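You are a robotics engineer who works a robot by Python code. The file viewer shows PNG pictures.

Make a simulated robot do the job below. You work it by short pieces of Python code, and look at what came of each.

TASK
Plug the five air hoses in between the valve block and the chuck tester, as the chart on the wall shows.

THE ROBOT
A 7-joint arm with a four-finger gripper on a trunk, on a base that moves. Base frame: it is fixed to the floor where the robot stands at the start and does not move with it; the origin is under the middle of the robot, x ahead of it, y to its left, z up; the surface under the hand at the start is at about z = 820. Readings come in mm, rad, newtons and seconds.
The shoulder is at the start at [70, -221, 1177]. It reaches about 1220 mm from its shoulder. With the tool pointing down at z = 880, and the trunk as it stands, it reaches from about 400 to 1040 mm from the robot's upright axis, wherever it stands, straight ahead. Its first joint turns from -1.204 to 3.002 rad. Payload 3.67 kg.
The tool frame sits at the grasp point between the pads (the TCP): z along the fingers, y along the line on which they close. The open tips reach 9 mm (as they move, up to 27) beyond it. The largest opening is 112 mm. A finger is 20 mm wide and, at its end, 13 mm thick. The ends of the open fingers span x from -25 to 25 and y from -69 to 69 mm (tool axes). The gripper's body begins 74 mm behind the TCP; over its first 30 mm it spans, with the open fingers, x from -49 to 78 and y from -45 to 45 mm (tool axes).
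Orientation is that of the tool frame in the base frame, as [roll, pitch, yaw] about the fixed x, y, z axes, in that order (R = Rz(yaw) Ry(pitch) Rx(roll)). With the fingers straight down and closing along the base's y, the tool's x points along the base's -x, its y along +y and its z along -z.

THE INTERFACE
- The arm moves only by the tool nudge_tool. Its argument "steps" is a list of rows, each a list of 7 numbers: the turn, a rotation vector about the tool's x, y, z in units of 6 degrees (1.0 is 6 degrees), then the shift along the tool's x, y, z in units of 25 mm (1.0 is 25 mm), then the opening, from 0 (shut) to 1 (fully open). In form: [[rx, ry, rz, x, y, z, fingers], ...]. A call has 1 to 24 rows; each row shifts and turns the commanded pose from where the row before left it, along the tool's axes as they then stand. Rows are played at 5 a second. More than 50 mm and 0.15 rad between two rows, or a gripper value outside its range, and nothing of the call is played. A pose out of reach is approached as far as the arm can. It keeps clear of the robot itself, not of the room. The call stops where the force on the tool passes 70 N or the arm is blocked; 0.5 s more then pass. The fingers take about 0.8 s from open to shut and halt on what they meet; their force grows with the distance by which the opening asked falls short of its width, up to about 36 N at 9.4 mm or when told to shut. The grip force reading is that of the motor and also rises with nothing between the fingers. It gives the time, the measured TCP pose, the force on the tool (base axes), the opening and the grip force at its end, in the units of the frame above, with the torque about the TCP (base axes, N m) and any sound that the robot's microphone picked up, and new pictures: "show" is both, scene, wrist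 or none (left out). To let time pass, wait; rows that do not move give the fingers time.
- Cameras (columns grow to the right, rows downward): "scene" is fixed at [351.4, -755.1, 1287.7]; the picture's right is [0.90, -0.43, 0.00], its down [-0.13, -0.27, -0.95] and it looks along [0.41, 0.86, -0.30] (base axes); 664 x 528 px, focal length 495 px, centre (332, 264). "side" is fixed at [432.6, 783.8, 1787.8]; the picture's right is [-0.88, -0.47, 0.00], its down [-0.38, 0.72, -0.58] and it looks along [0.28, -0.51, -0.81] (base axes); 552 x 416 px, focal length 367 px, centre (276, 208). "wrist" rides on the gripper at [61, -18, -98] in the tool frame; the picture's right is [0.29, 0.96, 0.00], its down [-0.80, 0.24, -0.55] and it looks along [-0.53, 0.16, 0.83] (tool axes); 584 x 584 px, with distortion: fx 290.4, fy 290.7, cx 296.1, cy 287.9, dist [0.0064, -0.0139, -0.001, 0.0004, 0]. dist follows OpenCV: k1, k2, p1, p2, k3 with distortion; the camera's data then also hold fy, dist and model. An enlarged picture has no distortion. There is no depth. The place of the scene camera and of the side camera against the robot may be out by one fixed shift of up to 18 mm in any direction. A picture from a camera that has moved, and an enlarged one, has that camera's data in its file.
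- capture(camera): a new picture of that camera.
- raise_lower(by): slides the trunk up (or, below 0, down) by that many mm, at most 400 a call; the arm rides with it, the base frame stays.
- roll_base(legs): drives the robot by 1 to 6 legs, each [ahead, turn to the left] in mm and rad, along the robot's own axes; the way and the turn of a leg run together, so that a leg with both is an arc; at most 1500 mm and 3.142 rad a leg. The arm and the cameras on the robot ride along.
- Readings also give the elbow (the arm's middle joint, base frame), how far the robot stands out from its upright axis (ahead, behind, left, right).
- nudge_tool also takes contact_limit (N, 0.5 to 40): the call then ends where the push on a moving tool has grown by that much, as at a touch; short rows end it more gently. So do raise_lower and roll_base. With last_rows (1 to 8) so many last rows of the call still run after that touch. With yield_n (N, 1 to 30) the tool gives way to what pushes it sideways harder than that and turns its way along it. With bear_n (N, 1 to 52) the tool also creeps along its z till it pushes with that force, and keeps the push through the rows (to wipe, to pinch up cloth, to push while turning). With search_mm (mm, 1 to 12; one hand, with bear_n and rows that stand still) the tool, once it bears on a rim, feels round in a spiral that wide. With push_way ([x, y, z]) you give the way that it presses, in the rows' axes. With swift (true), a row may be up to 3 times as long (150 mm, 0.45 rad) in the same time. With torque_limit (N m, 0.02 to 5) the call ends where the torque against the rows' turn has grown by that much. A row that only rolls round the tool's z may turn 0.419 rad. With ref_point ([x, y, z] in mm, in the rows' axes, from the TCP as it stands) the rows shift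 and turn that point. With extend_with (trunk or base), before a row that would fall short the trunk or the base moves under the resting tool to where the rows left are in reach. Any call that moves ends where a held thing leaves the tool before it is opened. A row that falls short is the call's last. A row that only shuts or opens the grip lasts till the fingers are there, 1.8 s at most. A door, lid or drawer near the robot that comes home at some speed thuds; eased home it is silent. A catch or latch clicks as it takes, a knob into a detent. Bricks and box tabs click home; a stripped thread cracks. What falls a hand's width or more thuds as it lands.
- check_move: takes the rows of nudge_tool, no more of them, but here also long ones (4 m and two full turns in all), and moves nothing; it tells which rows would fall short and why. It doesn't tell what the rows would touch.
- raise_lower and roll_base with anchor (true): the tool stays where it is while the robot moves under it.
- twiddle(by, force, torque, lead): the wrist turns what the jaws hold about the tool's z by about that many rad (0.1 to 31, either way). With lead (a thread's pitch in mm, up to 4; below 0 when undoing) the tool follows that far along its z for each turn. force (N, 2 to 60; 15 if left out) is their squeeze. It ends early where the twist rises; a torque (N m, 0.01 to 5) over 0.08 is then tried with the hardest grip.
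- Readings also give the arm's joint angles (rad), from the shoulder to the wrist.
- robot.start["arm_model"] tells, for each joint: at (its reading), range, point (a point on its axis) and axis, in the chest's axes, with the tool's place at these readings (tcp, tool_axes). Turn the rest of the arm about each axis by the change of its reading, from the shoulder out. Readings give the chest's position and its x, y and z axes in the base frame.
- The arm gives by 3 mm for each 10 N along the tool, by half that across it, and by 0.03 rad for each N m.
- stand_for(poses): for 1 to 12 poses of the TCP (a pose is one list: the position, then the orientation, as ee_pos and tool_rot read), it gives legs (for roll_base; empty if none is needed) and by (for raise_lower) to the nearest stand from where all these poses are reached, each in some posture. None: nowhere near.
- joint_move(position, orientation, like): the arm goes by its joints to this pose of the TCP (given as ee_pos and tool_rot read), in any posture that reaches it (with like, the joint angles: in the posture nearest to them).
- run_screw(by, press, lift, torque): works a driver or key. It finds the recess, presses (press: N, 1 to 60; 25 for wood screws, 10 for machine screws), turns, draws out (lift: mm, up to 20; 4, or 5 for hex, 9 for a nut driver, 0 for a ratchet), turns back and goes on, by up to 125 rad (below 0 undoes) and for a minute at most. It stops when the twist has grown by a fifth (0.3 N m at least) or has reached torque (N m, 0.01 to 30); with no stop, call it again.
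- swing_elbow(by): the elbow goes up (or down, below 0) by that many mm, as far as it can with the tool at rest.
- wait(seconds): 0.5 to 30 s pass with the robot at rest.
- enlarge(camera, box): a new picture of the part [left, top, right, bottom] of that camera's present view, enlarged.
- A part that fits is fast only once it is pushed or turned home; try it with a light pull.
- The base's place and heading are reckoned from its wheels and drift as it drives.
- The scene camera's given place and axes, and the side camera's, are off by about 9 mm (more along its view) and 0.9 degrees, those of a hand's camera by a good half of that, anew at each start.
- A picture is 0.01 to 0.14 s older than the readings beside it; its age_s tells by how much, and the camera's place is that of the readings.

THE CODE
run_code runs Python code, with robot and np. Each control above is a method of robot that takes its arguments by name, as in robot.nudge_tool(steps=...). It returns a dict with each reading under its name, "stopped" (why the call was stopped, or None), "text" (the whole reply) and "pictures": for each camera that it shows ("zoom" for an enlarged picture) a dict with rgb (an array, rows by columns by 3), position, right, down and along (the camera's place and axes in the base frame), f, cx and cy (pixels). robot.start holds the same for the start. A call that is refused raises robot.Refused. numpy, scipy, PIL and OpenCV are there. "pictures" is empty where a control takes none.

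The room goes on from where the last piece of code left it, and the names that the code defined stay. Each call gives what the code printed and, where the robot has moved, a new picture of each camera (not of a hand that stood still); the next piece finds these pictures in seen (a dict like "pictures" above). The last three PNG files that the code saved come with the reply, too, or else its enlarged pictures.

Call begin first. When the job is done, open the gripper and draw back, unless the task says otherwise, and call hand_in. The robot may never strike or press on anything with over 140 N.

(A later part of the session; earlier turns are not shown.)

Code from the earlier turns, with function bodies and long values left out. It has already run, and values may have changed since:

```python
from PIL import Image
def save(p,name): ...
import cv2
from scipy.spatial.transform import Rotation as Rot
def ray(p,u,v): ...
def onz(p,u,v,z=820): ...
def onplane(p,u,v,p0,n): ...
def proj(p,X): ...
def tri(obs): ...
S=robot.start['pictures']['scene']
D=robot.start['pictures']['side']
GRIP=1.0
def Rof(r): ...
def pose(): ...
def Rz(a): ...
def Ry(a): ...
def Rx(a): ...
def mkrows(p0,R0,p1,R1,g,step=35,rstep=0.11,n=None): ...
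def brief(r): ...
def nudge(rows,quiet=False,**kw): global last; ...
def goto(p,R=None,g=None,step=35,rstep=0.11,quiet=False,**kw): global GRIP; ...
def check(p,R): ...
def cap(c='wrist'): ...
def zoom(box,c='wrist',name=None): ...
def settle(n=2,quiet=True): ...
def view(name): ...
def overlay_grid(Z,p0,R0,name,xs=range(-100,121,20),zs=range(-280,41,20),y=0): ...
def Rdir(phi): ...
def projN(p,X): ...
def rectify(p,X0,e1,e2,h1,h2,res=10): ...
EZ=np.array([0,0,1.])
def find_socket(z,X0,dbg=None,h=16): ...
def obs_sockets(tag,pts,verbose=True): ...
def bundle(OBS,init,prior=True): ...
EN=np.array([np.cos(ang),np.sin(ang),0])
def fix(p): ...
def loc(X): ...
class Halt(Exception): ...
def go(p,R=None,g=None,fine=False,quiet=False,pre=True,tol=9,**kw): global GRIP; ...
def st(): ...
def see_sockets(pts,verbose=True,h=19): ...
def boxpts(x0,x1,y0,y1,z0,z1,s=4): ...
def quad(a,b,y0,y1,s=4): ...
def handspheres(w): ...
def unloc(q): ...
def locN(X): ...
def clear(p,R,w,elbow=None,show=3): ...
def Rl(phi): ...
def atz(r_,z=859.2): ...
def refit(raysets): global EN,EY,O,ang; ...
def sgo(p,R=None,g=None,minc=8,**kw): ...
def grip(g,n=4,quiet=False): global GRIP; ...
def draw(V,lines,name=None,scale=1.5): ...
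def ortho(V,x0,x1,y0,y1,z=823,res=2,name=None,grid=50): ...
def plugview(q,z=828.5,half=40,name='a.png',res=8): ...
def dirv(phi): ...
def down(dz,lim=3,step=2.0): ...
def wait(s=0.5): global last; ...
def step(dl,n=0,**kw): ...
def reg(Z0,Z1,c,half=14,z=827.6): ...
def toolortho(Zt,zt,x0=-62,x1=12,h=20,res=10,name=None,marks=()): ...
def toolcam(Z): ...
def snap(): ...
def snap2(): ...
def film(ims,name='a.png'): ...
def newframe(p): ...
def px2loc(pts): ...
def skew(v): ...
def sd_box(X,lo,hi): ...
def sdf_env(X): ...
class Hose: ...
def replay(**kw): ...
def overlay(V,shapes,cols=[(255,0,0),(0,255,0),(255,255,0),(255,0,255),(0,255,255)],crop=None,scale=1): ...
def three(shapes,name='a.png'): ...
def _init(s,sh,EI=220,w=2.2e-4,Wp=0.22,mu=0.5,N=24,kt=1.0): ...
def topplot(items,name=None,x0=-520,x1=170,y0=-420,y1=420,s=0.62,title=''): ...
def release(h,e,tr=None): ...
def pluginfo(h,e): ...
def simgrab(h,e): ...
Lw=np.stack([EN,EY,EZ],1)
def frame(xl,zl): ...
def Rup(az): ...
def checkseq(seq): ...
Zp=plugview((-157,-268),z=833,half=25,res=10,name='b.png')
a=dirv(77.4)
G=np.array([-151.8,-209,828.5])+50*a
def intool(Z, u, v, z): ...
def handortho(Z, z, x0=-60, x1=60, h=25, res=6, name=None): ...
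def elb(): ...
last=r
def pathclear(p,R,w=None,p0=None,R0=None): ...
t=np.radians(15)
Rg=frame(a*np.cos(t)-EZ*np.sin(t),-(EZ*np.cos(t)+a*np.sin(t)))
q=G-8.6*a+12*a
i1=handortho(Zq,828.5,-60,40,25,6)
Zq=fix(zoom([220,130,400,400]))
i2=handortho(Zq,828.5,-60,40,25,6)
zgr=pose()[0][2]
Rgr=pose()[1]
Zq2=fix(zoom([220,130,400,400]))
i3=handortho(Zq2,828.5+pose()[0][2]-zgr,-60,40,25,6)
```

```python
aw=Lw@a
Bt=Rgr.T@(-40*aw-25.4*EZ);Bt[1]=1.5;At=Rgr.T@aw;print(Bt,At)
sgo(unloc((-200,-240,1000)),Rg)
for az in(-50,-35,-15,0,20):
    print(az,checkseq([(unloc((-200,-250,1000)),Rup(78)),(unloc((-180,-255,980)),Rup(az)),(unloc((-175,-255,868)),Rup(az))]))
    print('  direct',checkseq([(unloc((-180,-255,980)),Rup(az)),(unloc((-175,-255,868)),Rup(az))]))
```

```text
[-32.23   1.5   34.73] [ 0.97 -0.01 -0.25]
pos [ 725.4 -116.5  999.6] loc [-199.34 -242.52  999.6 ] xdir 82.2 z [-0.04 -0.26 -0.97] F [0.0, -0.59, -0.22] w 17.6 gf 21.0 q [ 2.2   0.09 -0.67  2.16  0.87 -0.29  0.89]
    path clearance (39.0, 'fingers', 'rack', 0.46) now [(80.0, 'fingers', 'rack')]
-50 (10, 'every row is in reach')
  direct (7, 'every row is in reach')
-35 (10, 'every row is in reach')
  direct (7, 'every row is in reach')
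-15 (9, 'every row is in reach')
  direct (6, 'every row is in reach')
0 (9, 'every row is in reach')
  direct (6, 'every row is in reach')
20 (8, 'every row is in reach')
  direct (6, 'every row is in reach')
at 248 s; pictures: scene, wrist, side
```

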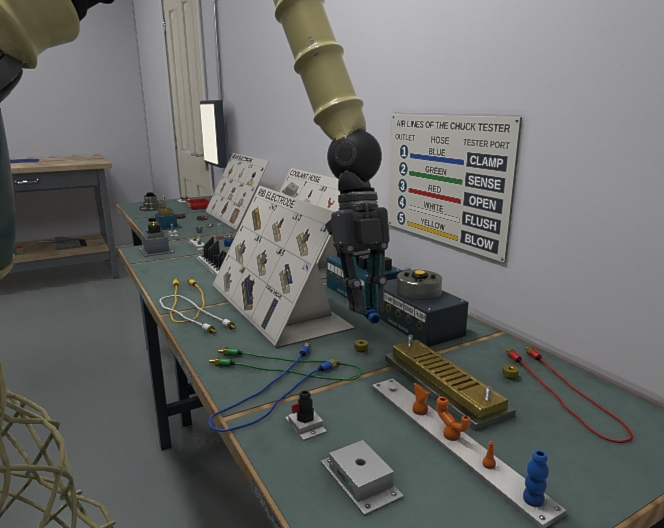

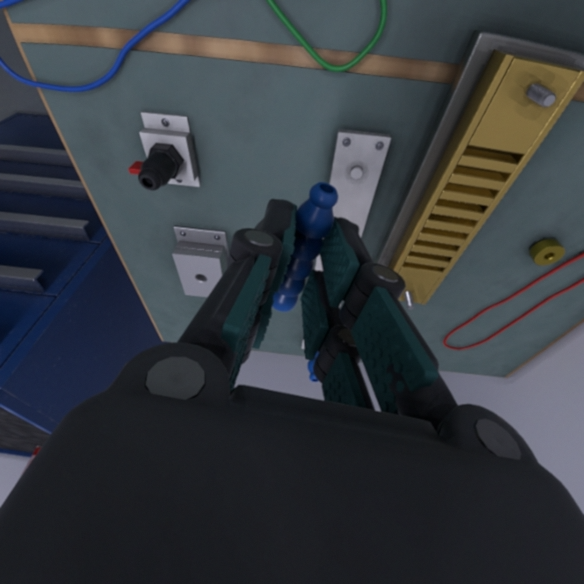

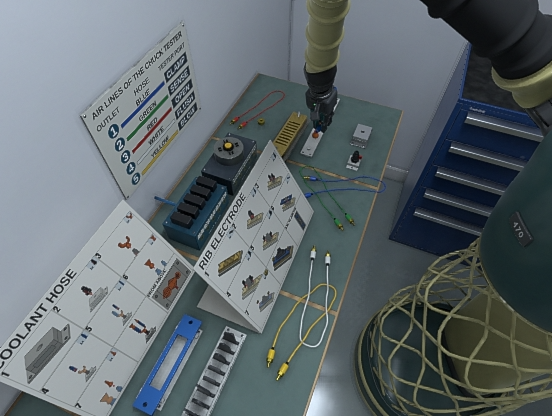

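```python
Zp2=plugview((-157,-267),z=833,half=25,res=10,name='b.png')
Rn=Rup(-30);R0=pose()[1];rv=Rot.from_matrix(R0.T@Rup(30)).as_rotvec()
for R in [R0@Rot.from_rotvec(rv*0.33).as_matrix(),R0@Rot.from_rotvec(rv*0.66).as_matrix(),Rup(30),Rup(0),Rup(-30)]:
    sgo(unloc((-190,-250,990)),R,quiet=True,rstep=0.06);elb();print(last['joint angles'])
```

```text
elbow [-388.04 -379.74 1648.1 ] [(66.8, 'fingers', 'rack'), (145.4, 'fingers', 'elec')] trunk [-797.0, 43.0]
[2.754, 0.822, -0.63, 2.218, 0.834, 0.105, 0.681]
elbow [-439.01 -475.1  1591.7 ] [(62.8, 'fingers', 'rack'), (120.4, 'body', 'rack')] trunk [-797.0, 43.0]
[2.957, 1.011, -0.906, 2.244, -1.117, 0.456, 2.606]
elbow [-403.21 -490.8  1512.5 ] [(66.2, 'fingers', 'rack'), (77.4, 'body', 'rack')] trunk [-797.0, 43.0]
[2.761, 1.159, -0.894, 2.217, -1.227, 1.134, 2.805]
elbow [-402.19 -511.34 1455.7 ] [(65.0, 'fingers', 'rack'), (73.8, 'body', 'rack')] trunk [-797.0, 43.0]
[2.676, 1.274, -0.681, 2.36, -0.628, 1.419, 2.512]
elbow [-478.07 -561.56 1267.9 ] [(66.2, 'fingers', 'rack'), (81.2, 'body', 'rack')] trunk [-797.0, 43.0]
[2.662, 1.7, -0.298, 2.363, -0.295, 1.763, 2.079]
at 263 s; pictures: scene, wrist, side, b.png
```

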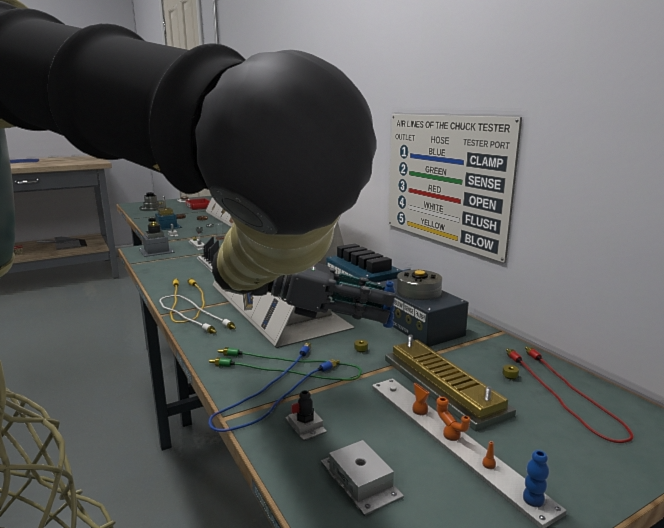

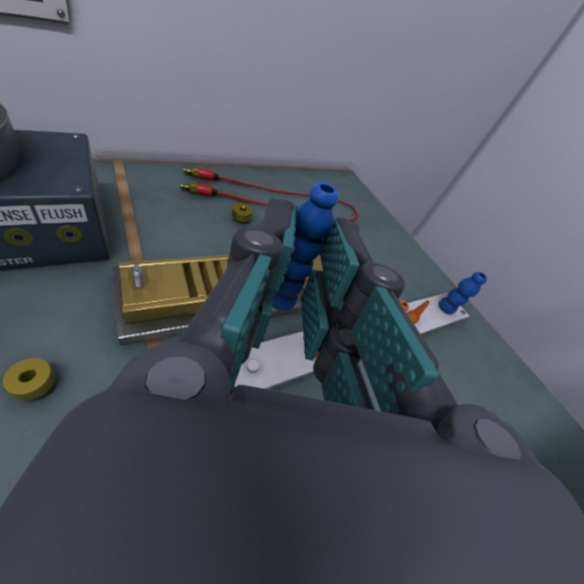

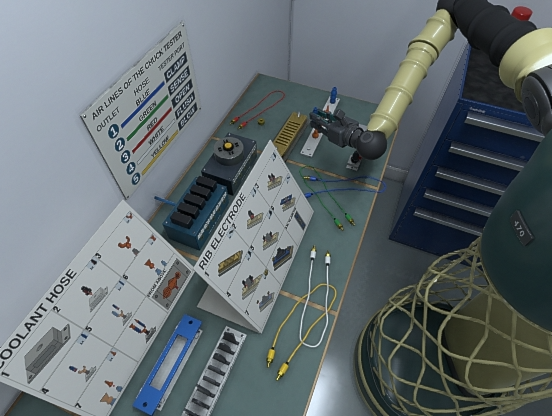

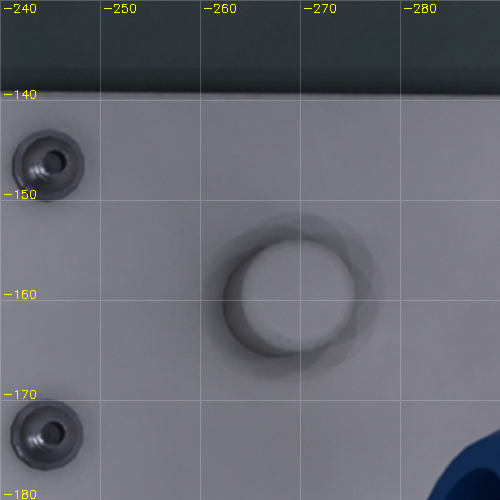

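```python
Zp3=fix(zoom([205,315,303,413]));
def rayof(Z,X): return (Z,*projN(Z,X)[0])
PEG,e=tri([rayof(Zp,unloc((-157.8,-266.6,833))),rayof(Zp2,unloc((-159.6,-269.8,833))),(fix(cap()),253,364.5)]);print(loc(PEG),e)
print('can',tri([(D,520,12),(newframe(fix(robot.start['pictures']['wrist'])),1,1)])[0] if 0 else onz(D,505,55,1000),onz(D,390,240,0))
Rn=Rup(-30)
sgo(PEG+EZ*60-Rn@Bt,Rn,minc=-50,step=10);elb()
sgo(PEG+EZ*14-Rn@Bt,Rn,minc=-50,step=6);elb()
def look3(X,name='a.png',hs=22,hd=16):
    u,v=projN(S,X)[0];A=zoom([u-hs,v-hs,u+hs,v+hs],'scene');u,v=projN(D,X)[0];B=zoom([u-hd,v-hd,u+hd,v+hd],'side');C=fix(zoom([230,260,330,360]))
    Image.fromarray(np.hstack([cv2.resize(z['rgb'],None,fx=416/z['rgb'].shape[0],fy=416/z['rgb'].shape[0],interpolation=cv2.INTER_AREA) for z in(A,B,C)])).save(name);return A,B,C
A_,B_,C_=look3(PEG+EZ*20,hs=30,hd=20)
```

```text
[-157.75 -269.51  831.84] [1.2, 1.9, 2.0]
can [ 275.09 -751.53 1000.  ] [ 368.67 -458.3     0.  ]
pos [ 746.9 -129.6  931. ] loc [-178.91 -257.24  931.  ] xdir -25.8 z [ 0.87 -0.42 -0.26] F [0.39, 0.17, -0.22] w 17.6 gf 21.7 q [ 2.66  1.87 -0.29  2.26 -0.43  1.67  1.99]
    path clearance (7.6, 'fingers', 'rack', 1.0) now [(6.8, 'fingers', 'rack')]
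elbow [-524.6  -556.27 1184.4 ] [(6.8, 'fingers', 'rack'), (40.2, 'body', 'rack')] trunk [-797.0, 43.0]
pos [ 748.6 -124.8  886.5] loc [-176.85 -252.58  886.5 ] xdir -25.9 z [ 0.87 -0.42 -0.26] F [-0.05, 0.05, -0.21] w 17.6 gf 21.3 q [ 2.69  2.   -0.31  2.18 -0.53  1.61  1.94]
    path clearance (-5.3, 'fingers', 'rack', 1.0) now [(-4.5, 'fingers', 'rack')]
elbow [-553.31 -544.83 1130.1 ] [(-4.5, 'fingers', 'rack'), (19.8, 'body', 'rack')] trunk [-797.0, 43.0]
at 268 s; pictures: scene, wrist, side, a.png
```

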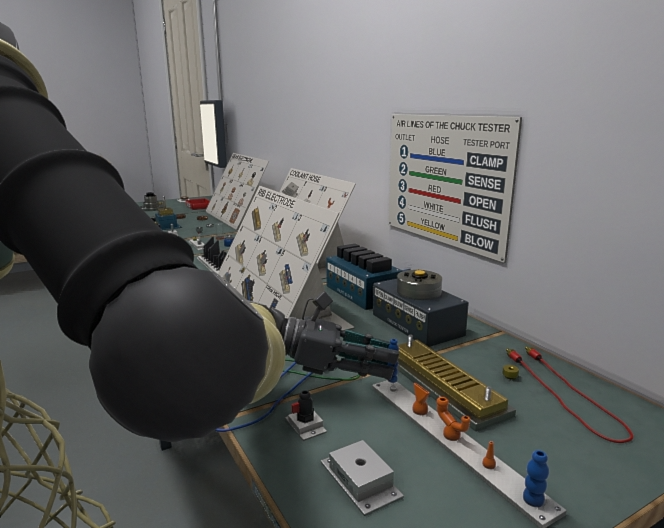

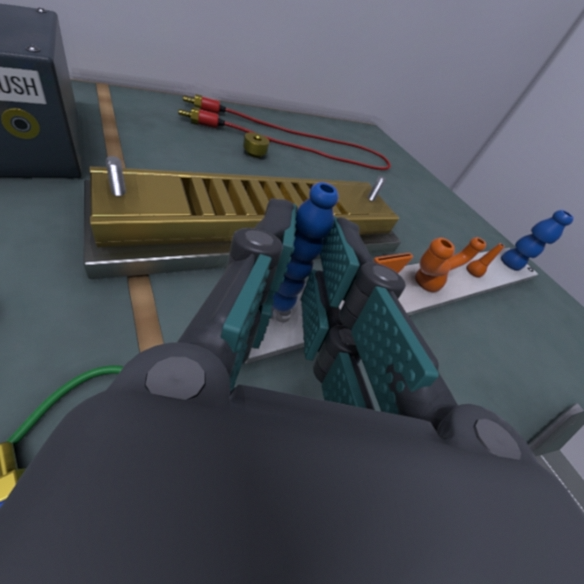

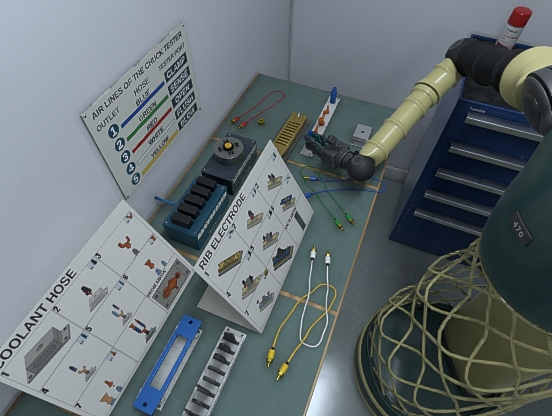

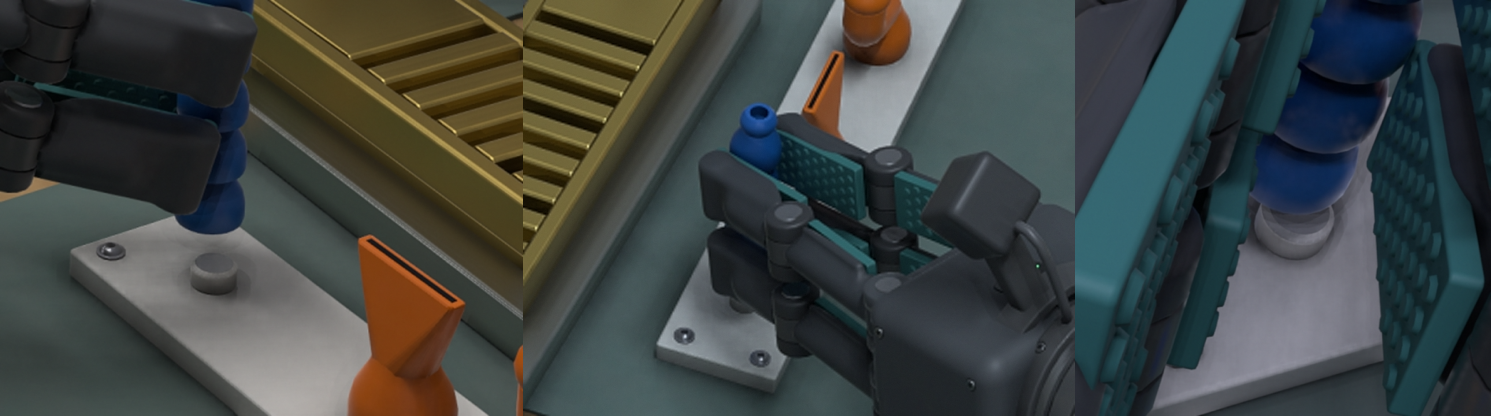

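```python
o,d=ray(D,461,99);s=np.linalg.lstsq(d[:2,None],(np.array([368.7,-458.3])-o[:2]),rcond=None)[0][0];print('cabinet top',o+d*s,'elbow',last['elbow'])
r=robot.swing_elbow(by=120);last=r;brief(r);elb();print(last['joint angles'])
u1=dirv(-40)[:2];u2=dirv(-120)[:2];dd=np.linalg.solve(np.stack([u1,u2]),[1.3,1.0])
step((dd[0],dd[1],0),1);step((0,0,-5),0);step((0,0,-5),3);st();elb()
A_,B_,C_=look3(PEG+EZ*15,hs=18,hd=20)
```

```text
cabinet top [ 363.15 -457.99  966.64] elbow [395.7, -445.1, 1130.1]
t 269.1 pos [747.5, -124.9, 888.0] rot [3.119, -1.307, -0.424] F [-0.4, 0.1, 0.1] T [0.01, 0.02, -0.03] w 17.6 gf 21.5  
   > out of reach, approached as far as the arm can: row 1
elbow [-489.67 -540.3  1188.5 ] [(-4.1, 'fingers', 'rack'), (18.8, 'body', 'rack')] trunk [-797.0, 43.0]
[2.934, 1.836, -0.653, 2.178, -0.421, 1.695, 2.103]
pos [ 748.4 -127.5  877.2] loc [-177.25 -255.26  877.2 ] xdir -24.5 z [ 0.87 -0.42 -0.26] F [-0.07, -0.33, 0.72] w 17.6 gf 21.2 q [ 2.88  1.87 -0.59  2.16 -0.45  1.67  2.08]
elbow [-498.9 -543.  1173.6] [(-5.1, 'fingers', 'rack'), (17.2, 'body', 'rack')] trunk [-797.0, 43.0]
at 271 s; pictures: scene, wrist, side, a.png
```

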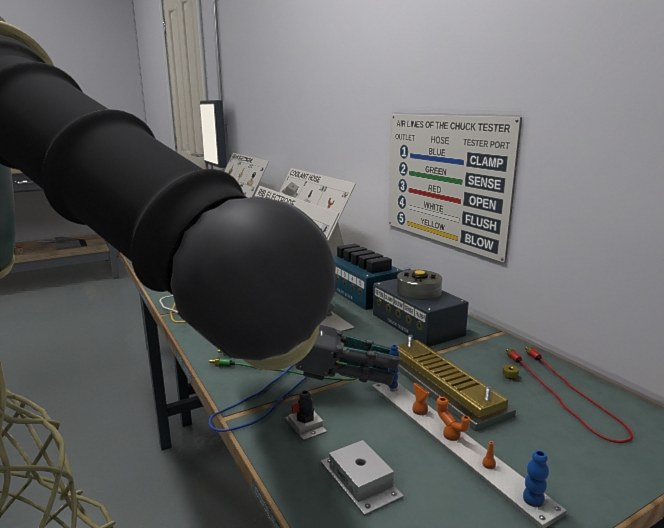

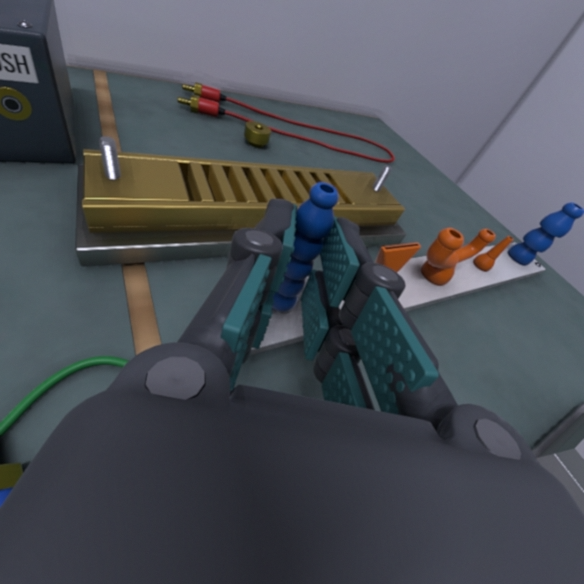

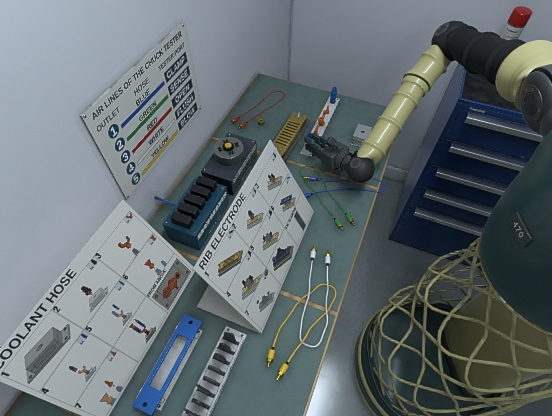

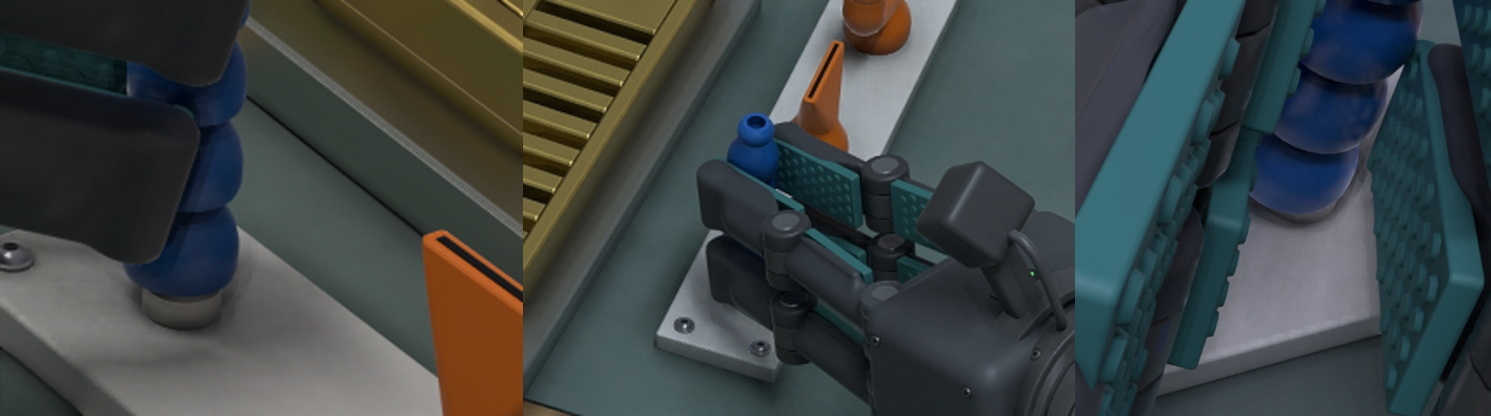

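```python
r=down(11,lim=2.0,step=0.7);st();elb()
A_,B_,C_=look3(PEG+EZ*15,hs=18,hd=20)
```

```text
t 272.1 pos [749.0, -126.4, 876.2] rot [3.12, -1.305, -0.427] F [0.7, -0.1, -0.3] T [0.0, 0.01, 0.01] w 17.6 gf 21.0 STOP: stopped in row 2: the force on the tool changed by as much as was asked; the commanded pose now lies on the row's line, as far along as the tool got
   > joints allow a turn about the tool's z of: [1.396, -5.061]
   > stopped in row 2: the force on the tool changed by as much as was asked; the commanded pose now lies on the row's line, as far along as the tool got
pos [ 749.  -126.4  876.2] loc [-176.57 -254.21  876.2 ] xdir -24.5 z [ 0.87 -0.42 -0.26] F [0.7, -0.1, -0.3] w 17.6 gf 21.0 q [ 2.86  1.88 -0.56  2.16 -0.45  1.67  2.07]
elbow [-500.17 -543.81 1168.7 ] [(-5.8, 'fingers', 'rack'), (18.4, 'body', 'rack')] trunk [-797.0, 43.0]
at 272 s; pictures: scene, wrist, side, a.png
```

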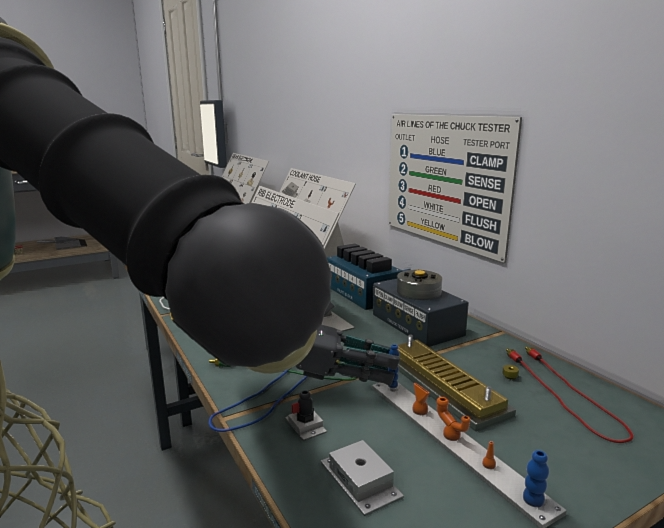

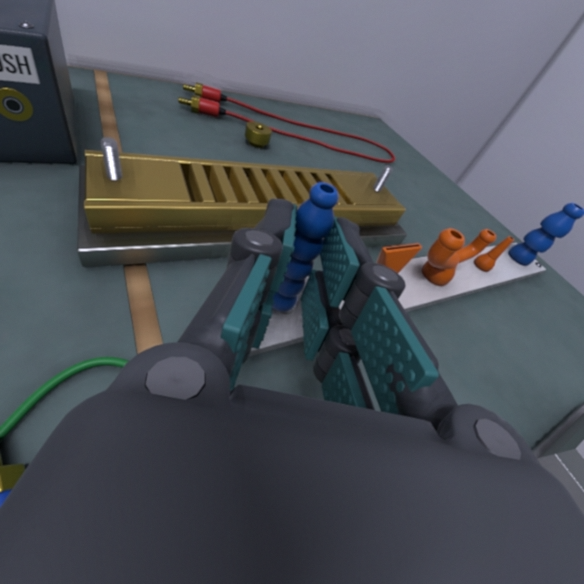

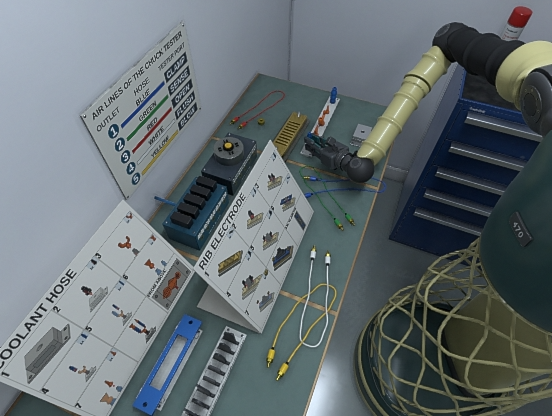

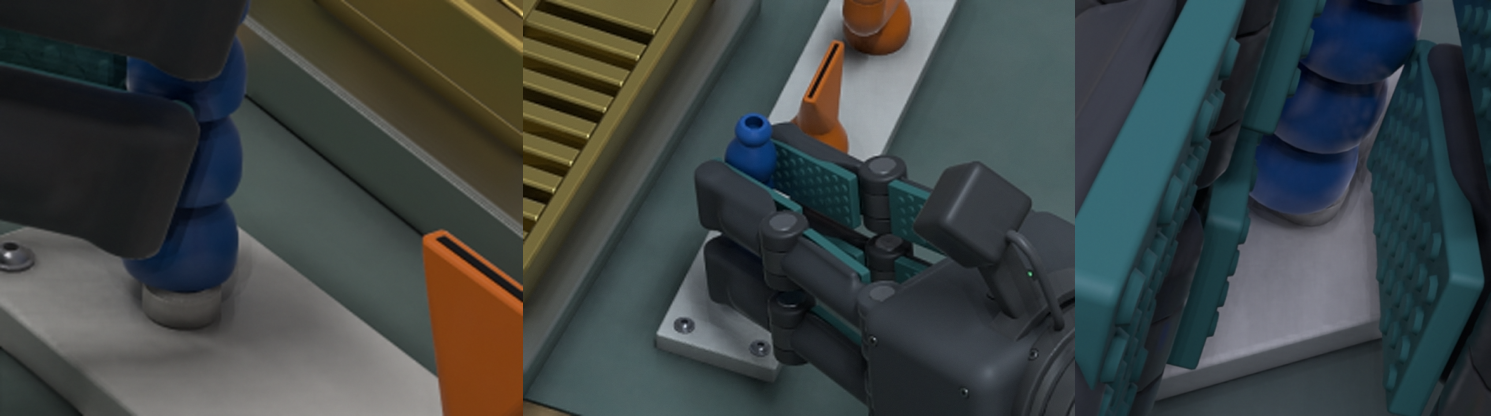

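```python
step(0.9*dirv(-120),2)
r=down(11,lim=3.0,step=0.7);st();elb()
A_,B_,C_=look3(PEG+EZ*15,hs=18,hd=20)
```

```text
t 274.9 pos [747.3, -126.8, 876.9] rot [3.111, -1.313, -0.419] F [0.7, -0.5, -0.9] T [0.02, 0.0, 0.01] w 17.6 gf 21.3 STOP: stopped in row 5: the force on the tool changed by as much as was asked; the commanded pose now lies on the row's line, as far along as the tool got
   > joints allow a turn about the tool's z of: [1.396, -5.061]
   > stopped in row 5: the force on the tool changed by as much as was asked; the commanded pose now lies on the row's line, as far along as the tool got
pos [ 747.3 -126.8  876.9] loc [-178.3  -254.48  876.9 ] xdir -24.0 z [ 0.87 -0.42 -0.25] F [0.7, -0.5, -0.9] w 17.6 gf 21.3 q [ 2.76  1.95 -0.43  2.15 -0.5   1.64  2.  ]
elbow [-528.81 -545.81 1147.6 ] [(-5.7, 'fingers', 'rack'), (17.4, 'body', 'rack')] trunk [-798.0, 42.0]
at 275 s; pictures: scene, wrist, side, a.png
```

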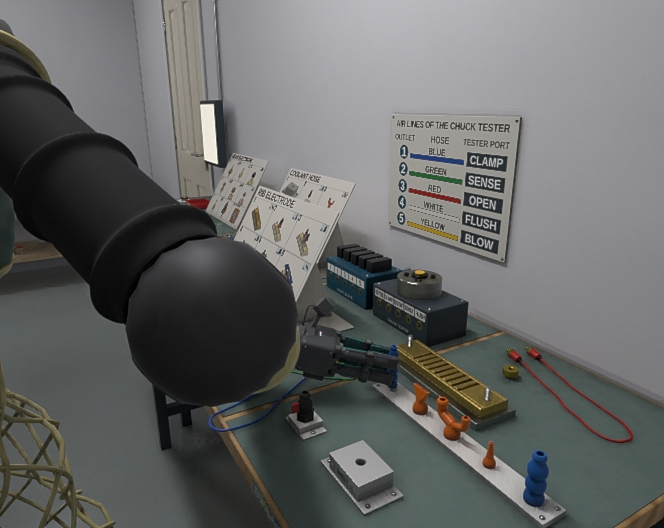

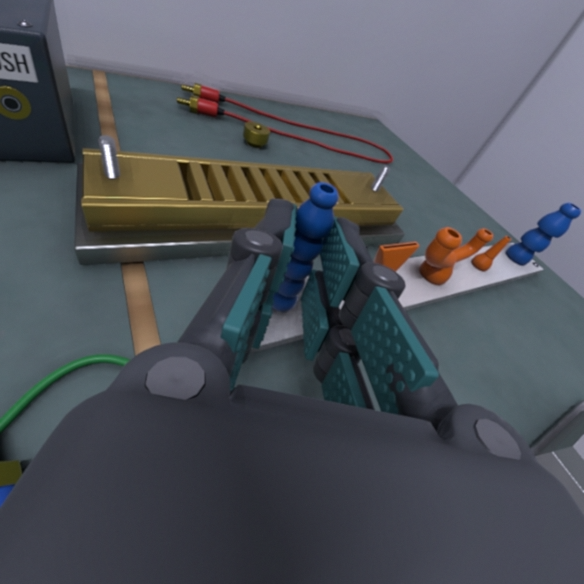

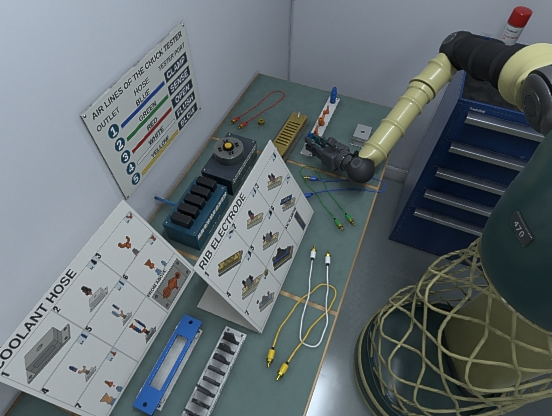

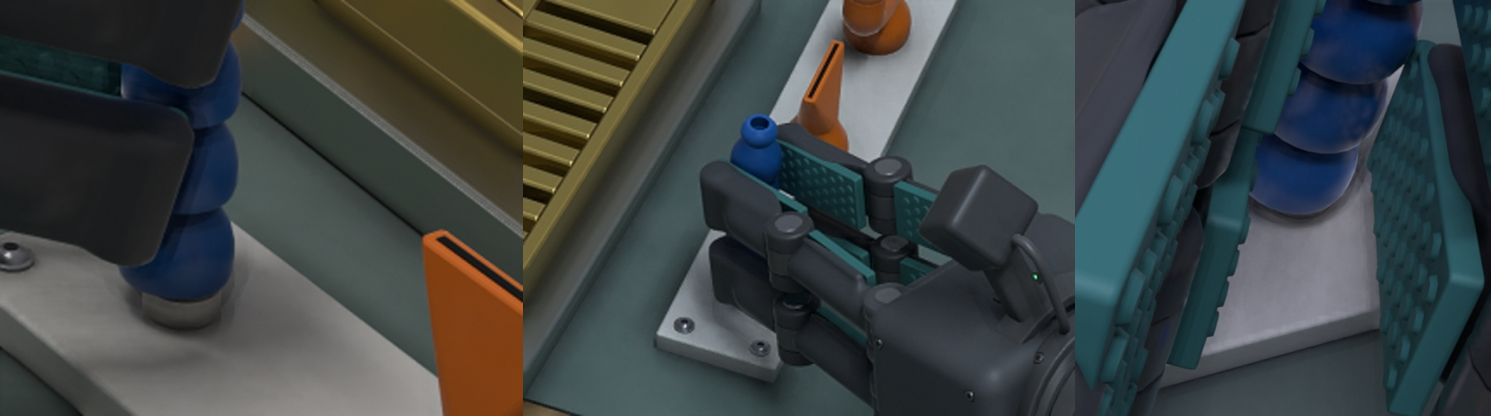

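```python
step(0.7*dirv(-40),3);st()
for k in range(7):
    step((0,0,-1.5),4);F=np.array(last['mean force']);print(loc(pose()[0]),F,last['elbow'])
    if np.linalg.norm(F)>1.2: break
A_,B_,C_=look3(PEG+EZ*15,hs=18,hd=20)
```

```text
pos [ 747.6 -127.3  876.5] loc [-178.03 -255.    876.5 ] xdir -24.0 z [ 0.87 -0.42 -0.26] F [0.22, 0.42, -0.2] w 17.6 gf 20.3 q [ 2.74  1.96 -0.4   2.16 -0.51  1.63  1.99]
[-177.71 -257.33  875.5 ] [-0.14 -1.04 -0.15] [402.0, -443.8, 1136.9]
[-177.41 -257.35  875.2 ] [-1.96 -1.96  0.56] [405.3, -444.2, 1134.8]
at 278 s; pictures: scene, wrist, side, a.png
```

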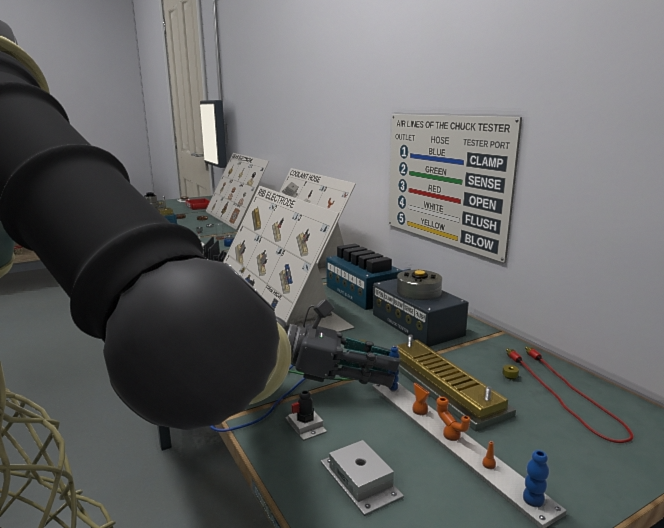

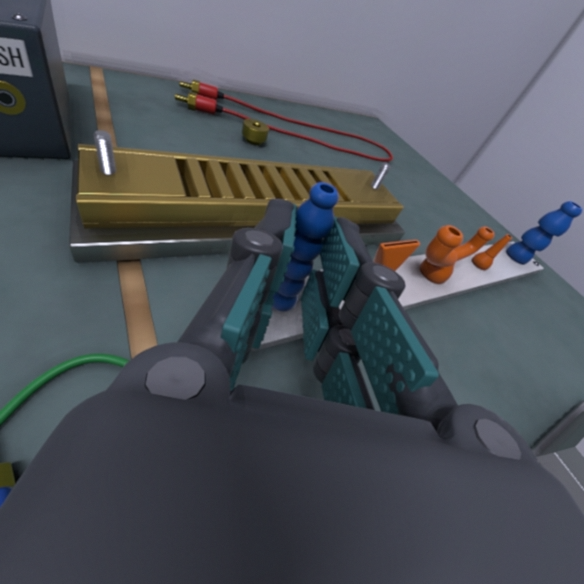

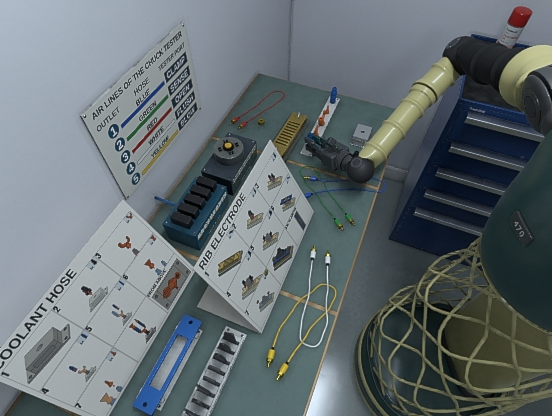

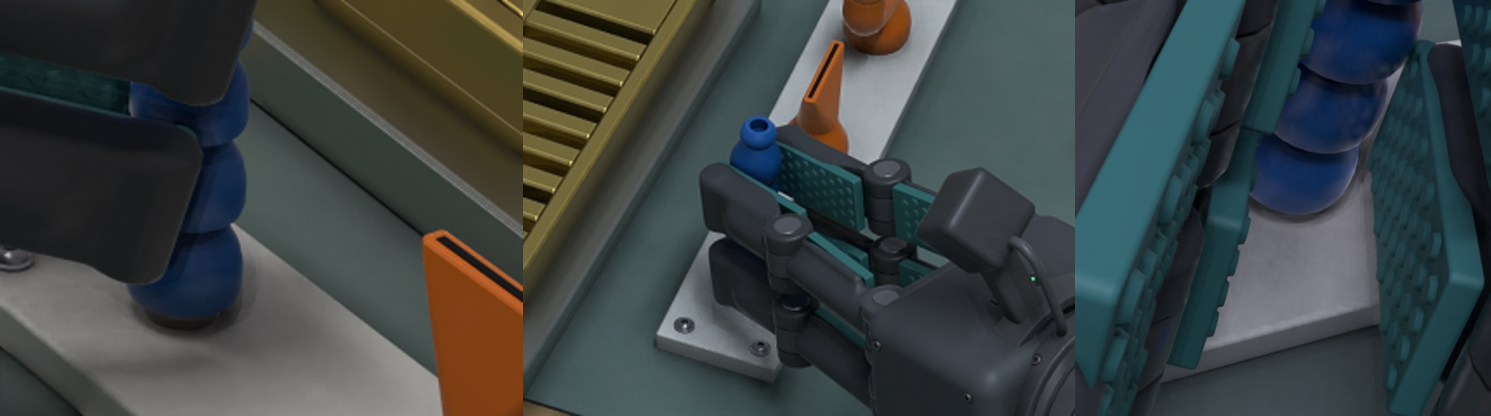

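```python
for k in range(7):
    F=np.array(last['mean force']);Fl=Lw.T@F
    d=np.clip(Fl[:2]*0.25,-0.6,0.6)
    step((d[0],d[1],-0.8 if Fl[2]<1.2 else 0),4);F=np.array(last['mean force']);print(loc(pose()[0]),F)
    if F[2]>1.2 and np.linalg.norm(F[:2])<1.2: break
A_,B_,C_=look3(PEG+EZ*15,hs=18,hd=20)
```

```text
[-177.94 -256.31  873.5 ] [-0.91 -0.34 -0.02]
[-178.75 -257.75  872.  ] [-0.03  0.17 -0.12]
[-178.18 -256.89  871.4 ] [ 0.18 -0.2   1.04]
[-178.18 -256.89  871.4 ] [0.24 0.06 1.3 ]
at 282 s; pictures: scene, wrist, side, a.png
```

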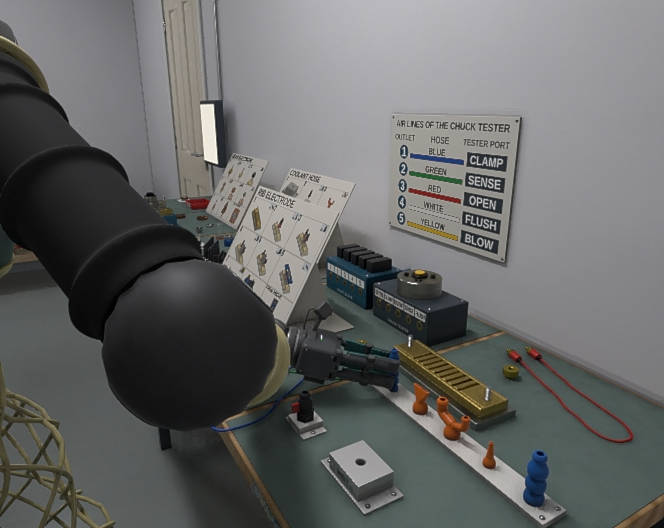

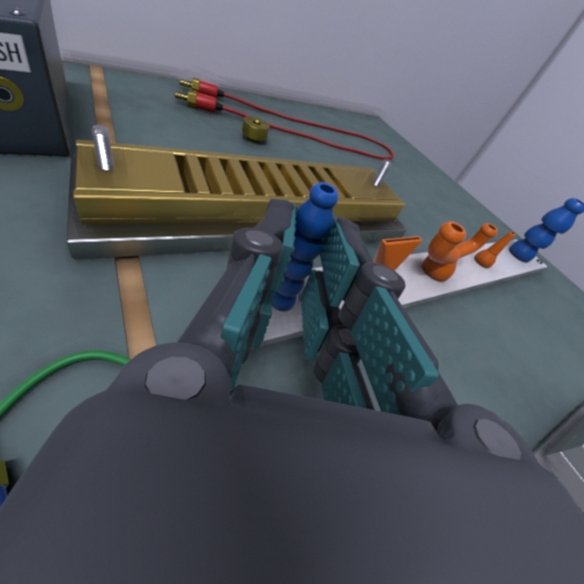

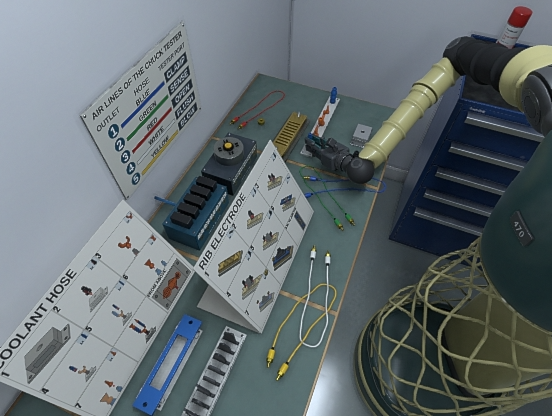

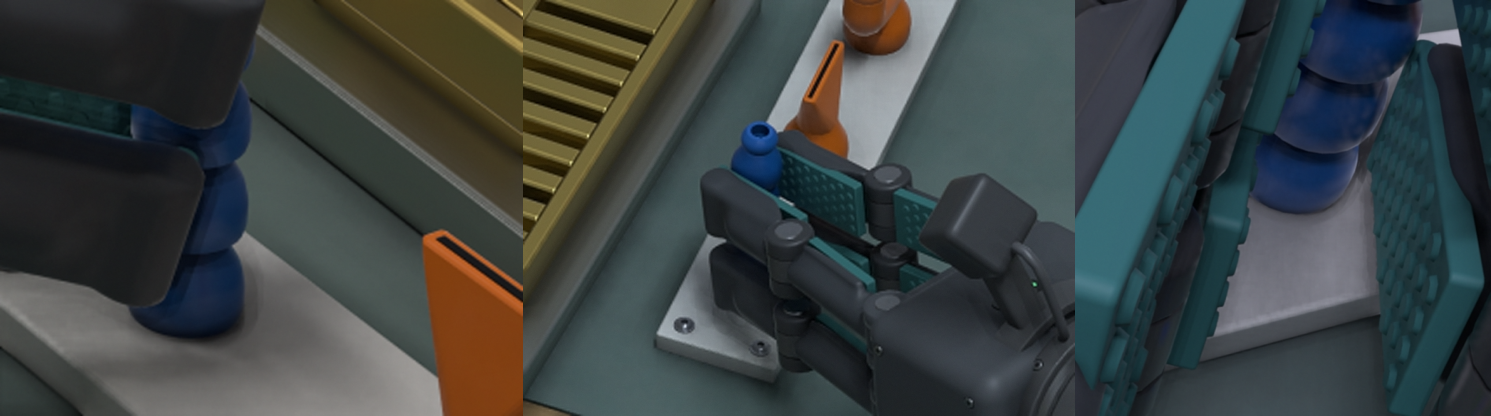

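```python
GRIP=0.42
nudge([[0,0,0,0,0,0,g] for g in(0.15,0.18,0.21,0.25,0.30,0.36,0.42,0.42)],quiet=True)
p0,R0=pose()
go(p0-R0[:,2]*35+EZ*5,step=6)
go(pose()[0]+EZ*110,step=15);elb()
zoom([365,335,445,410],'scene','a.png')
Rt=Rl(200)
for R in [Rup(0),Rup(30)]:
    go(unloc((-205,-250,1000)),R,quiet=True);elb()
print(checkseq([(unloc((-205,-240,1020)),Rl(90)),(unloc((-205,-200,1020)),Rl(200))]))
```

```text
pos [ 717.5 -115.1  884. ] loc [-207.11 -240.52  884.  ] xdir -24.5 z [ 0.87 -0.42 -0.26] F [0.3, 0.05, 0.32] w 47.4 gf 0.1 q [ 2.67  2.04 -0.33  2.21 -0.58  1.65  1.92]
pos [ 715.7 -115.5  992.3] loc [-208.93 -240.78  992.3 ] xdir -24.5 z [ 0.87 -0.42 -0.26] F [0.08, -0.12, -0.2] w 47.4 gf 0.1 q [ 2.53  1.87 -0.11  2.4  -0.41  1.75  1.9 ]
elbow [-535.32 -566.57 1199.9 ] [(77.1, 'fingers', 'rack'), (81.6, 'body', 'rack')] trunk [-798.0, 42.0]
elbow [-661.36 -610.42 1271.5 ] [(80.8, 'fingers', 'rack'), (82.5, 'body', 'rack')] trunk [-798.0, 42.0]
elbow [-769.9  -600.26 1230.4 ] [(75.9, 'fingers', 'rack'), (81.9, 'body', 'rack')] trunk [-798.0, 42.0]
(9, 'every row is in reach')
at 294 s; pictures: scene, wrist, side, a.png
```

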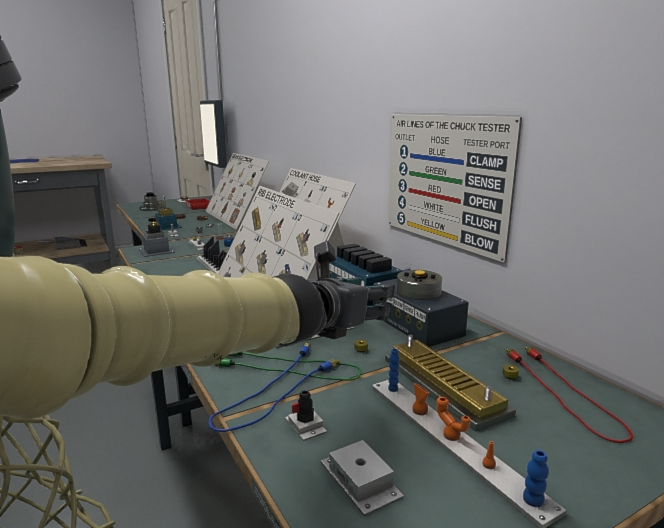

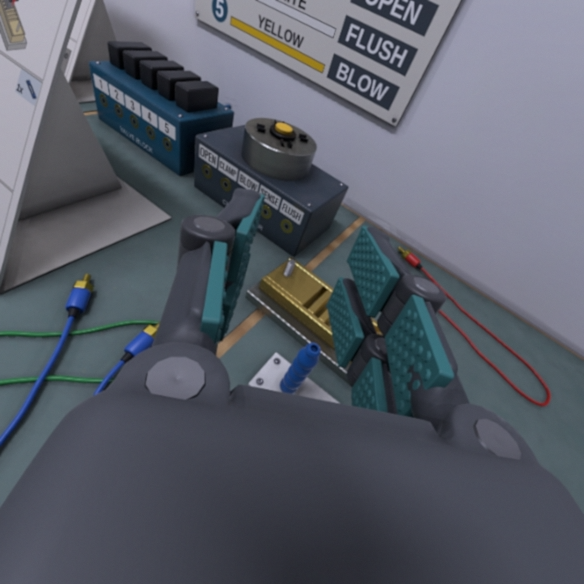

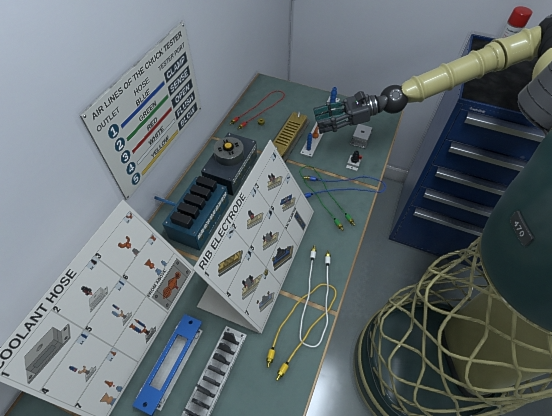

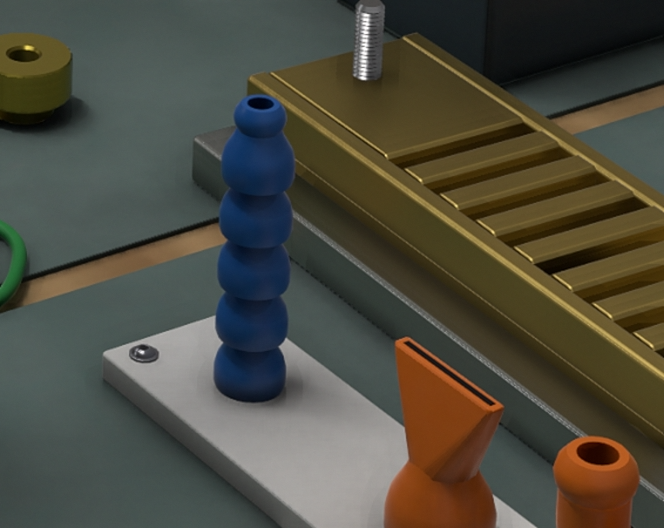

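```python
print(last['elbow'],last['joint angles'])
r=robot.swing_elbow(by=200);last=r;print(last['elbow'],last['joint angles'])
go(pose()[0]+EZ*90+EN*40,step=30,pre=False);print(last['elbow'])
QN=[2.73,0.33,-0.46,2.12,-0.18,-0.52,-0.21]
def jmove(p,R,like=QN):
    global last
    last=robot.joint_move(position=[float(x) for x in p],orientation=[float(x) for x in Rot.from_matrix(R).as_euler('xyz')],like=like)
    if last['stopped']: raise Halt(last['stopped'])
    settle();st();elb()
jmove(unloc((-190,-190,1170)),Rl(215))
r=robot.raise_lower(by=-110);last=r;st();elb()
```

```text
[184.0, -517.0, 1230.4] [1.887, 2.244, 0.709, 2.243, -1.072, 0.131, 2.117]
[377.3, -497.4, 1433.9] [0.864, 1.902, 1.302, 2.243, -1.332, 0.709, 2.653]
pos [ 760.3 -120.4 1090.7] loc [-164.84 -249.09 1090.7 ] xdir 34.0 z [ 0.8   0.55 -0.26] F [-0.06, 0.21, -0.05] w 47.4 gf 0.1 q [ 0.9   2.01  1.49  2.29 -1.21  0.51  2.65]
[332.3, -504.5, 1465.8]
pos [ 730.4  -63.8 1170.7] loc [-190.31 -190.36 1170.7 ] xdir -140.8 z [-0.  0. -1.] F [-0.03, -0.08, -0.09] w 47.4 gf 0.1 q [ 2.85  0.4  -0.53  2.19 -0.36 -0.52 -0.46]
elbow [-454.52 -218.15 1792.4 ] [(161.6, 'fingers', 'board'), (209.4, 'body', 'board')] trunk [-798.0, 42.0]
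pos [ 730.7  -63.1 1060.6] loc [-189.95 -189.69 1060.6 ] xdir -140.8 z [-0.  0. -1.] F [0.4, 0.2, 0.2] w 47.4 gf 0.0 q [ 2.84  0.4  -0.53  2.2  -0.35 -0.51 -0.46]
elbow [-455.58 -214.96 1683.1 ] [(136.3, 'fingers', 'board'), (145.0, 'body', 'board')] trunk [-688.0, 152.0]
at 311 s; pictures: scene, wrist, side
```

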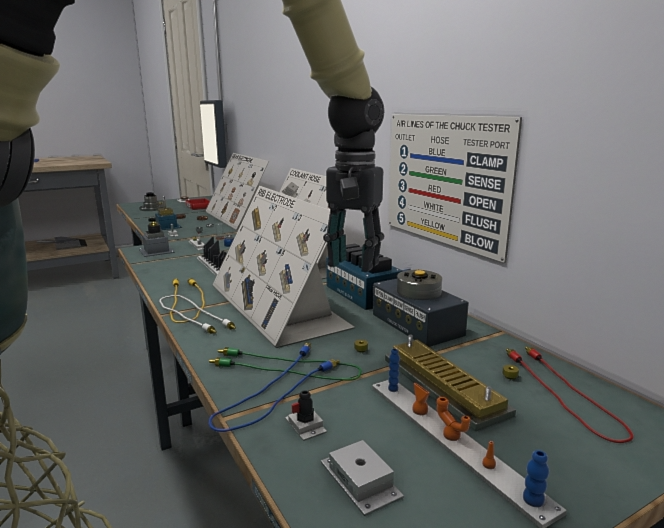

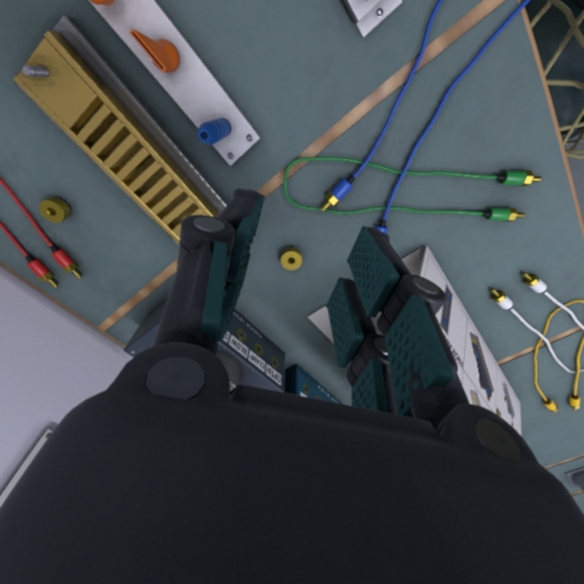

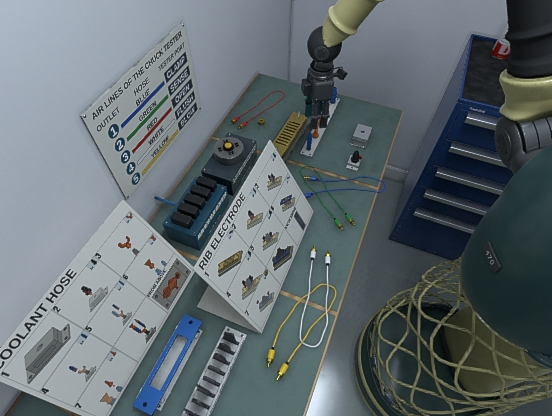

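```python
def Rplug(phi,tilt=0,roll=0):
    # plug points along local azimuth phi (= tool -x when tilt is 0); tilt leans the hand toward the tip; roll>0 leans it to the plug's right
    a=dirv(phi);t=np.radians(tilt)
    R=frame(-(a*np.cos(t)-EZ*np.sin(t)),-(EZ*np.cos(t)+a*np.sin(t)))
    return Rot.from_rotvec(np.radians(roll)*(Lw@a)).as_matrix()@R
def grasp_pose(tip,phi,tilt=6,roll=0,back=32.5,zt=21.5):
    R=Rplug(phi,tilt,roll);g=unloc(np.array(tip)-back*dirv(phi))
    return g-R@np.array([-15,0,zt]),R
for tilt,roll in[(0,0),(6,0),(6,5),(6,10),(4,6)]:
    p,R=grasp_pose((-201,-43,827.6),46,tilt,roll);print(tilt,roll,loc(p),clear(p,R,25))
sgo(unloc((-232,-100,910)),Rl(226),g=0.6)
Z=plugview((-218,-62),z=827.6)
```

```text
0 0 [-234.    -77.17  849.1 ] [(15.0, 'body', 'board'), (23.6, 'fingers', 'board'), (50.8, 'wrist', 'board')]
6 0 [-232.38  -75.49  850.55] [(4.0, 'body', 'board'), (18.9, 'fingers', 'board'), (34.0, 'wrist', 'board')]
6 5 [-230.94  -76.88  850.46] [(8.9, 'body', 'board'), (21.8, 'fingers', 'board'), (35.8, 'wrist', 'board')]
6 10 [-229.51  -78.26  850.2 ] [(15.0, 'body', 'board'), (25.3, 'fingers', 'board'), (39.5, 'wrist', 'board')]
4 6 [-231.24  -77.7   849.97] [(12.7, 'body', 'board'), (24.1, 'fingers', 'board'), (42.1, 'wrist', 'board')]
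pos [683.4  22.3 906.6] loc [-230.55 -100.91  906.6 ] xdir -129.4 z [ 0.  0. -1.] F [-0.04, -0.01, 0.1] w 67.0 gf 0.0 q [ 2.48  0.35 -0.34  2.29 -0.4  -0.12 -0.43]
    path clearance (40.0, 'fingers', 'board', 1.0) now [(39.7, 'fingers', 'board')]
at 314 s; pictures: scene, wrist, side, a.png
```

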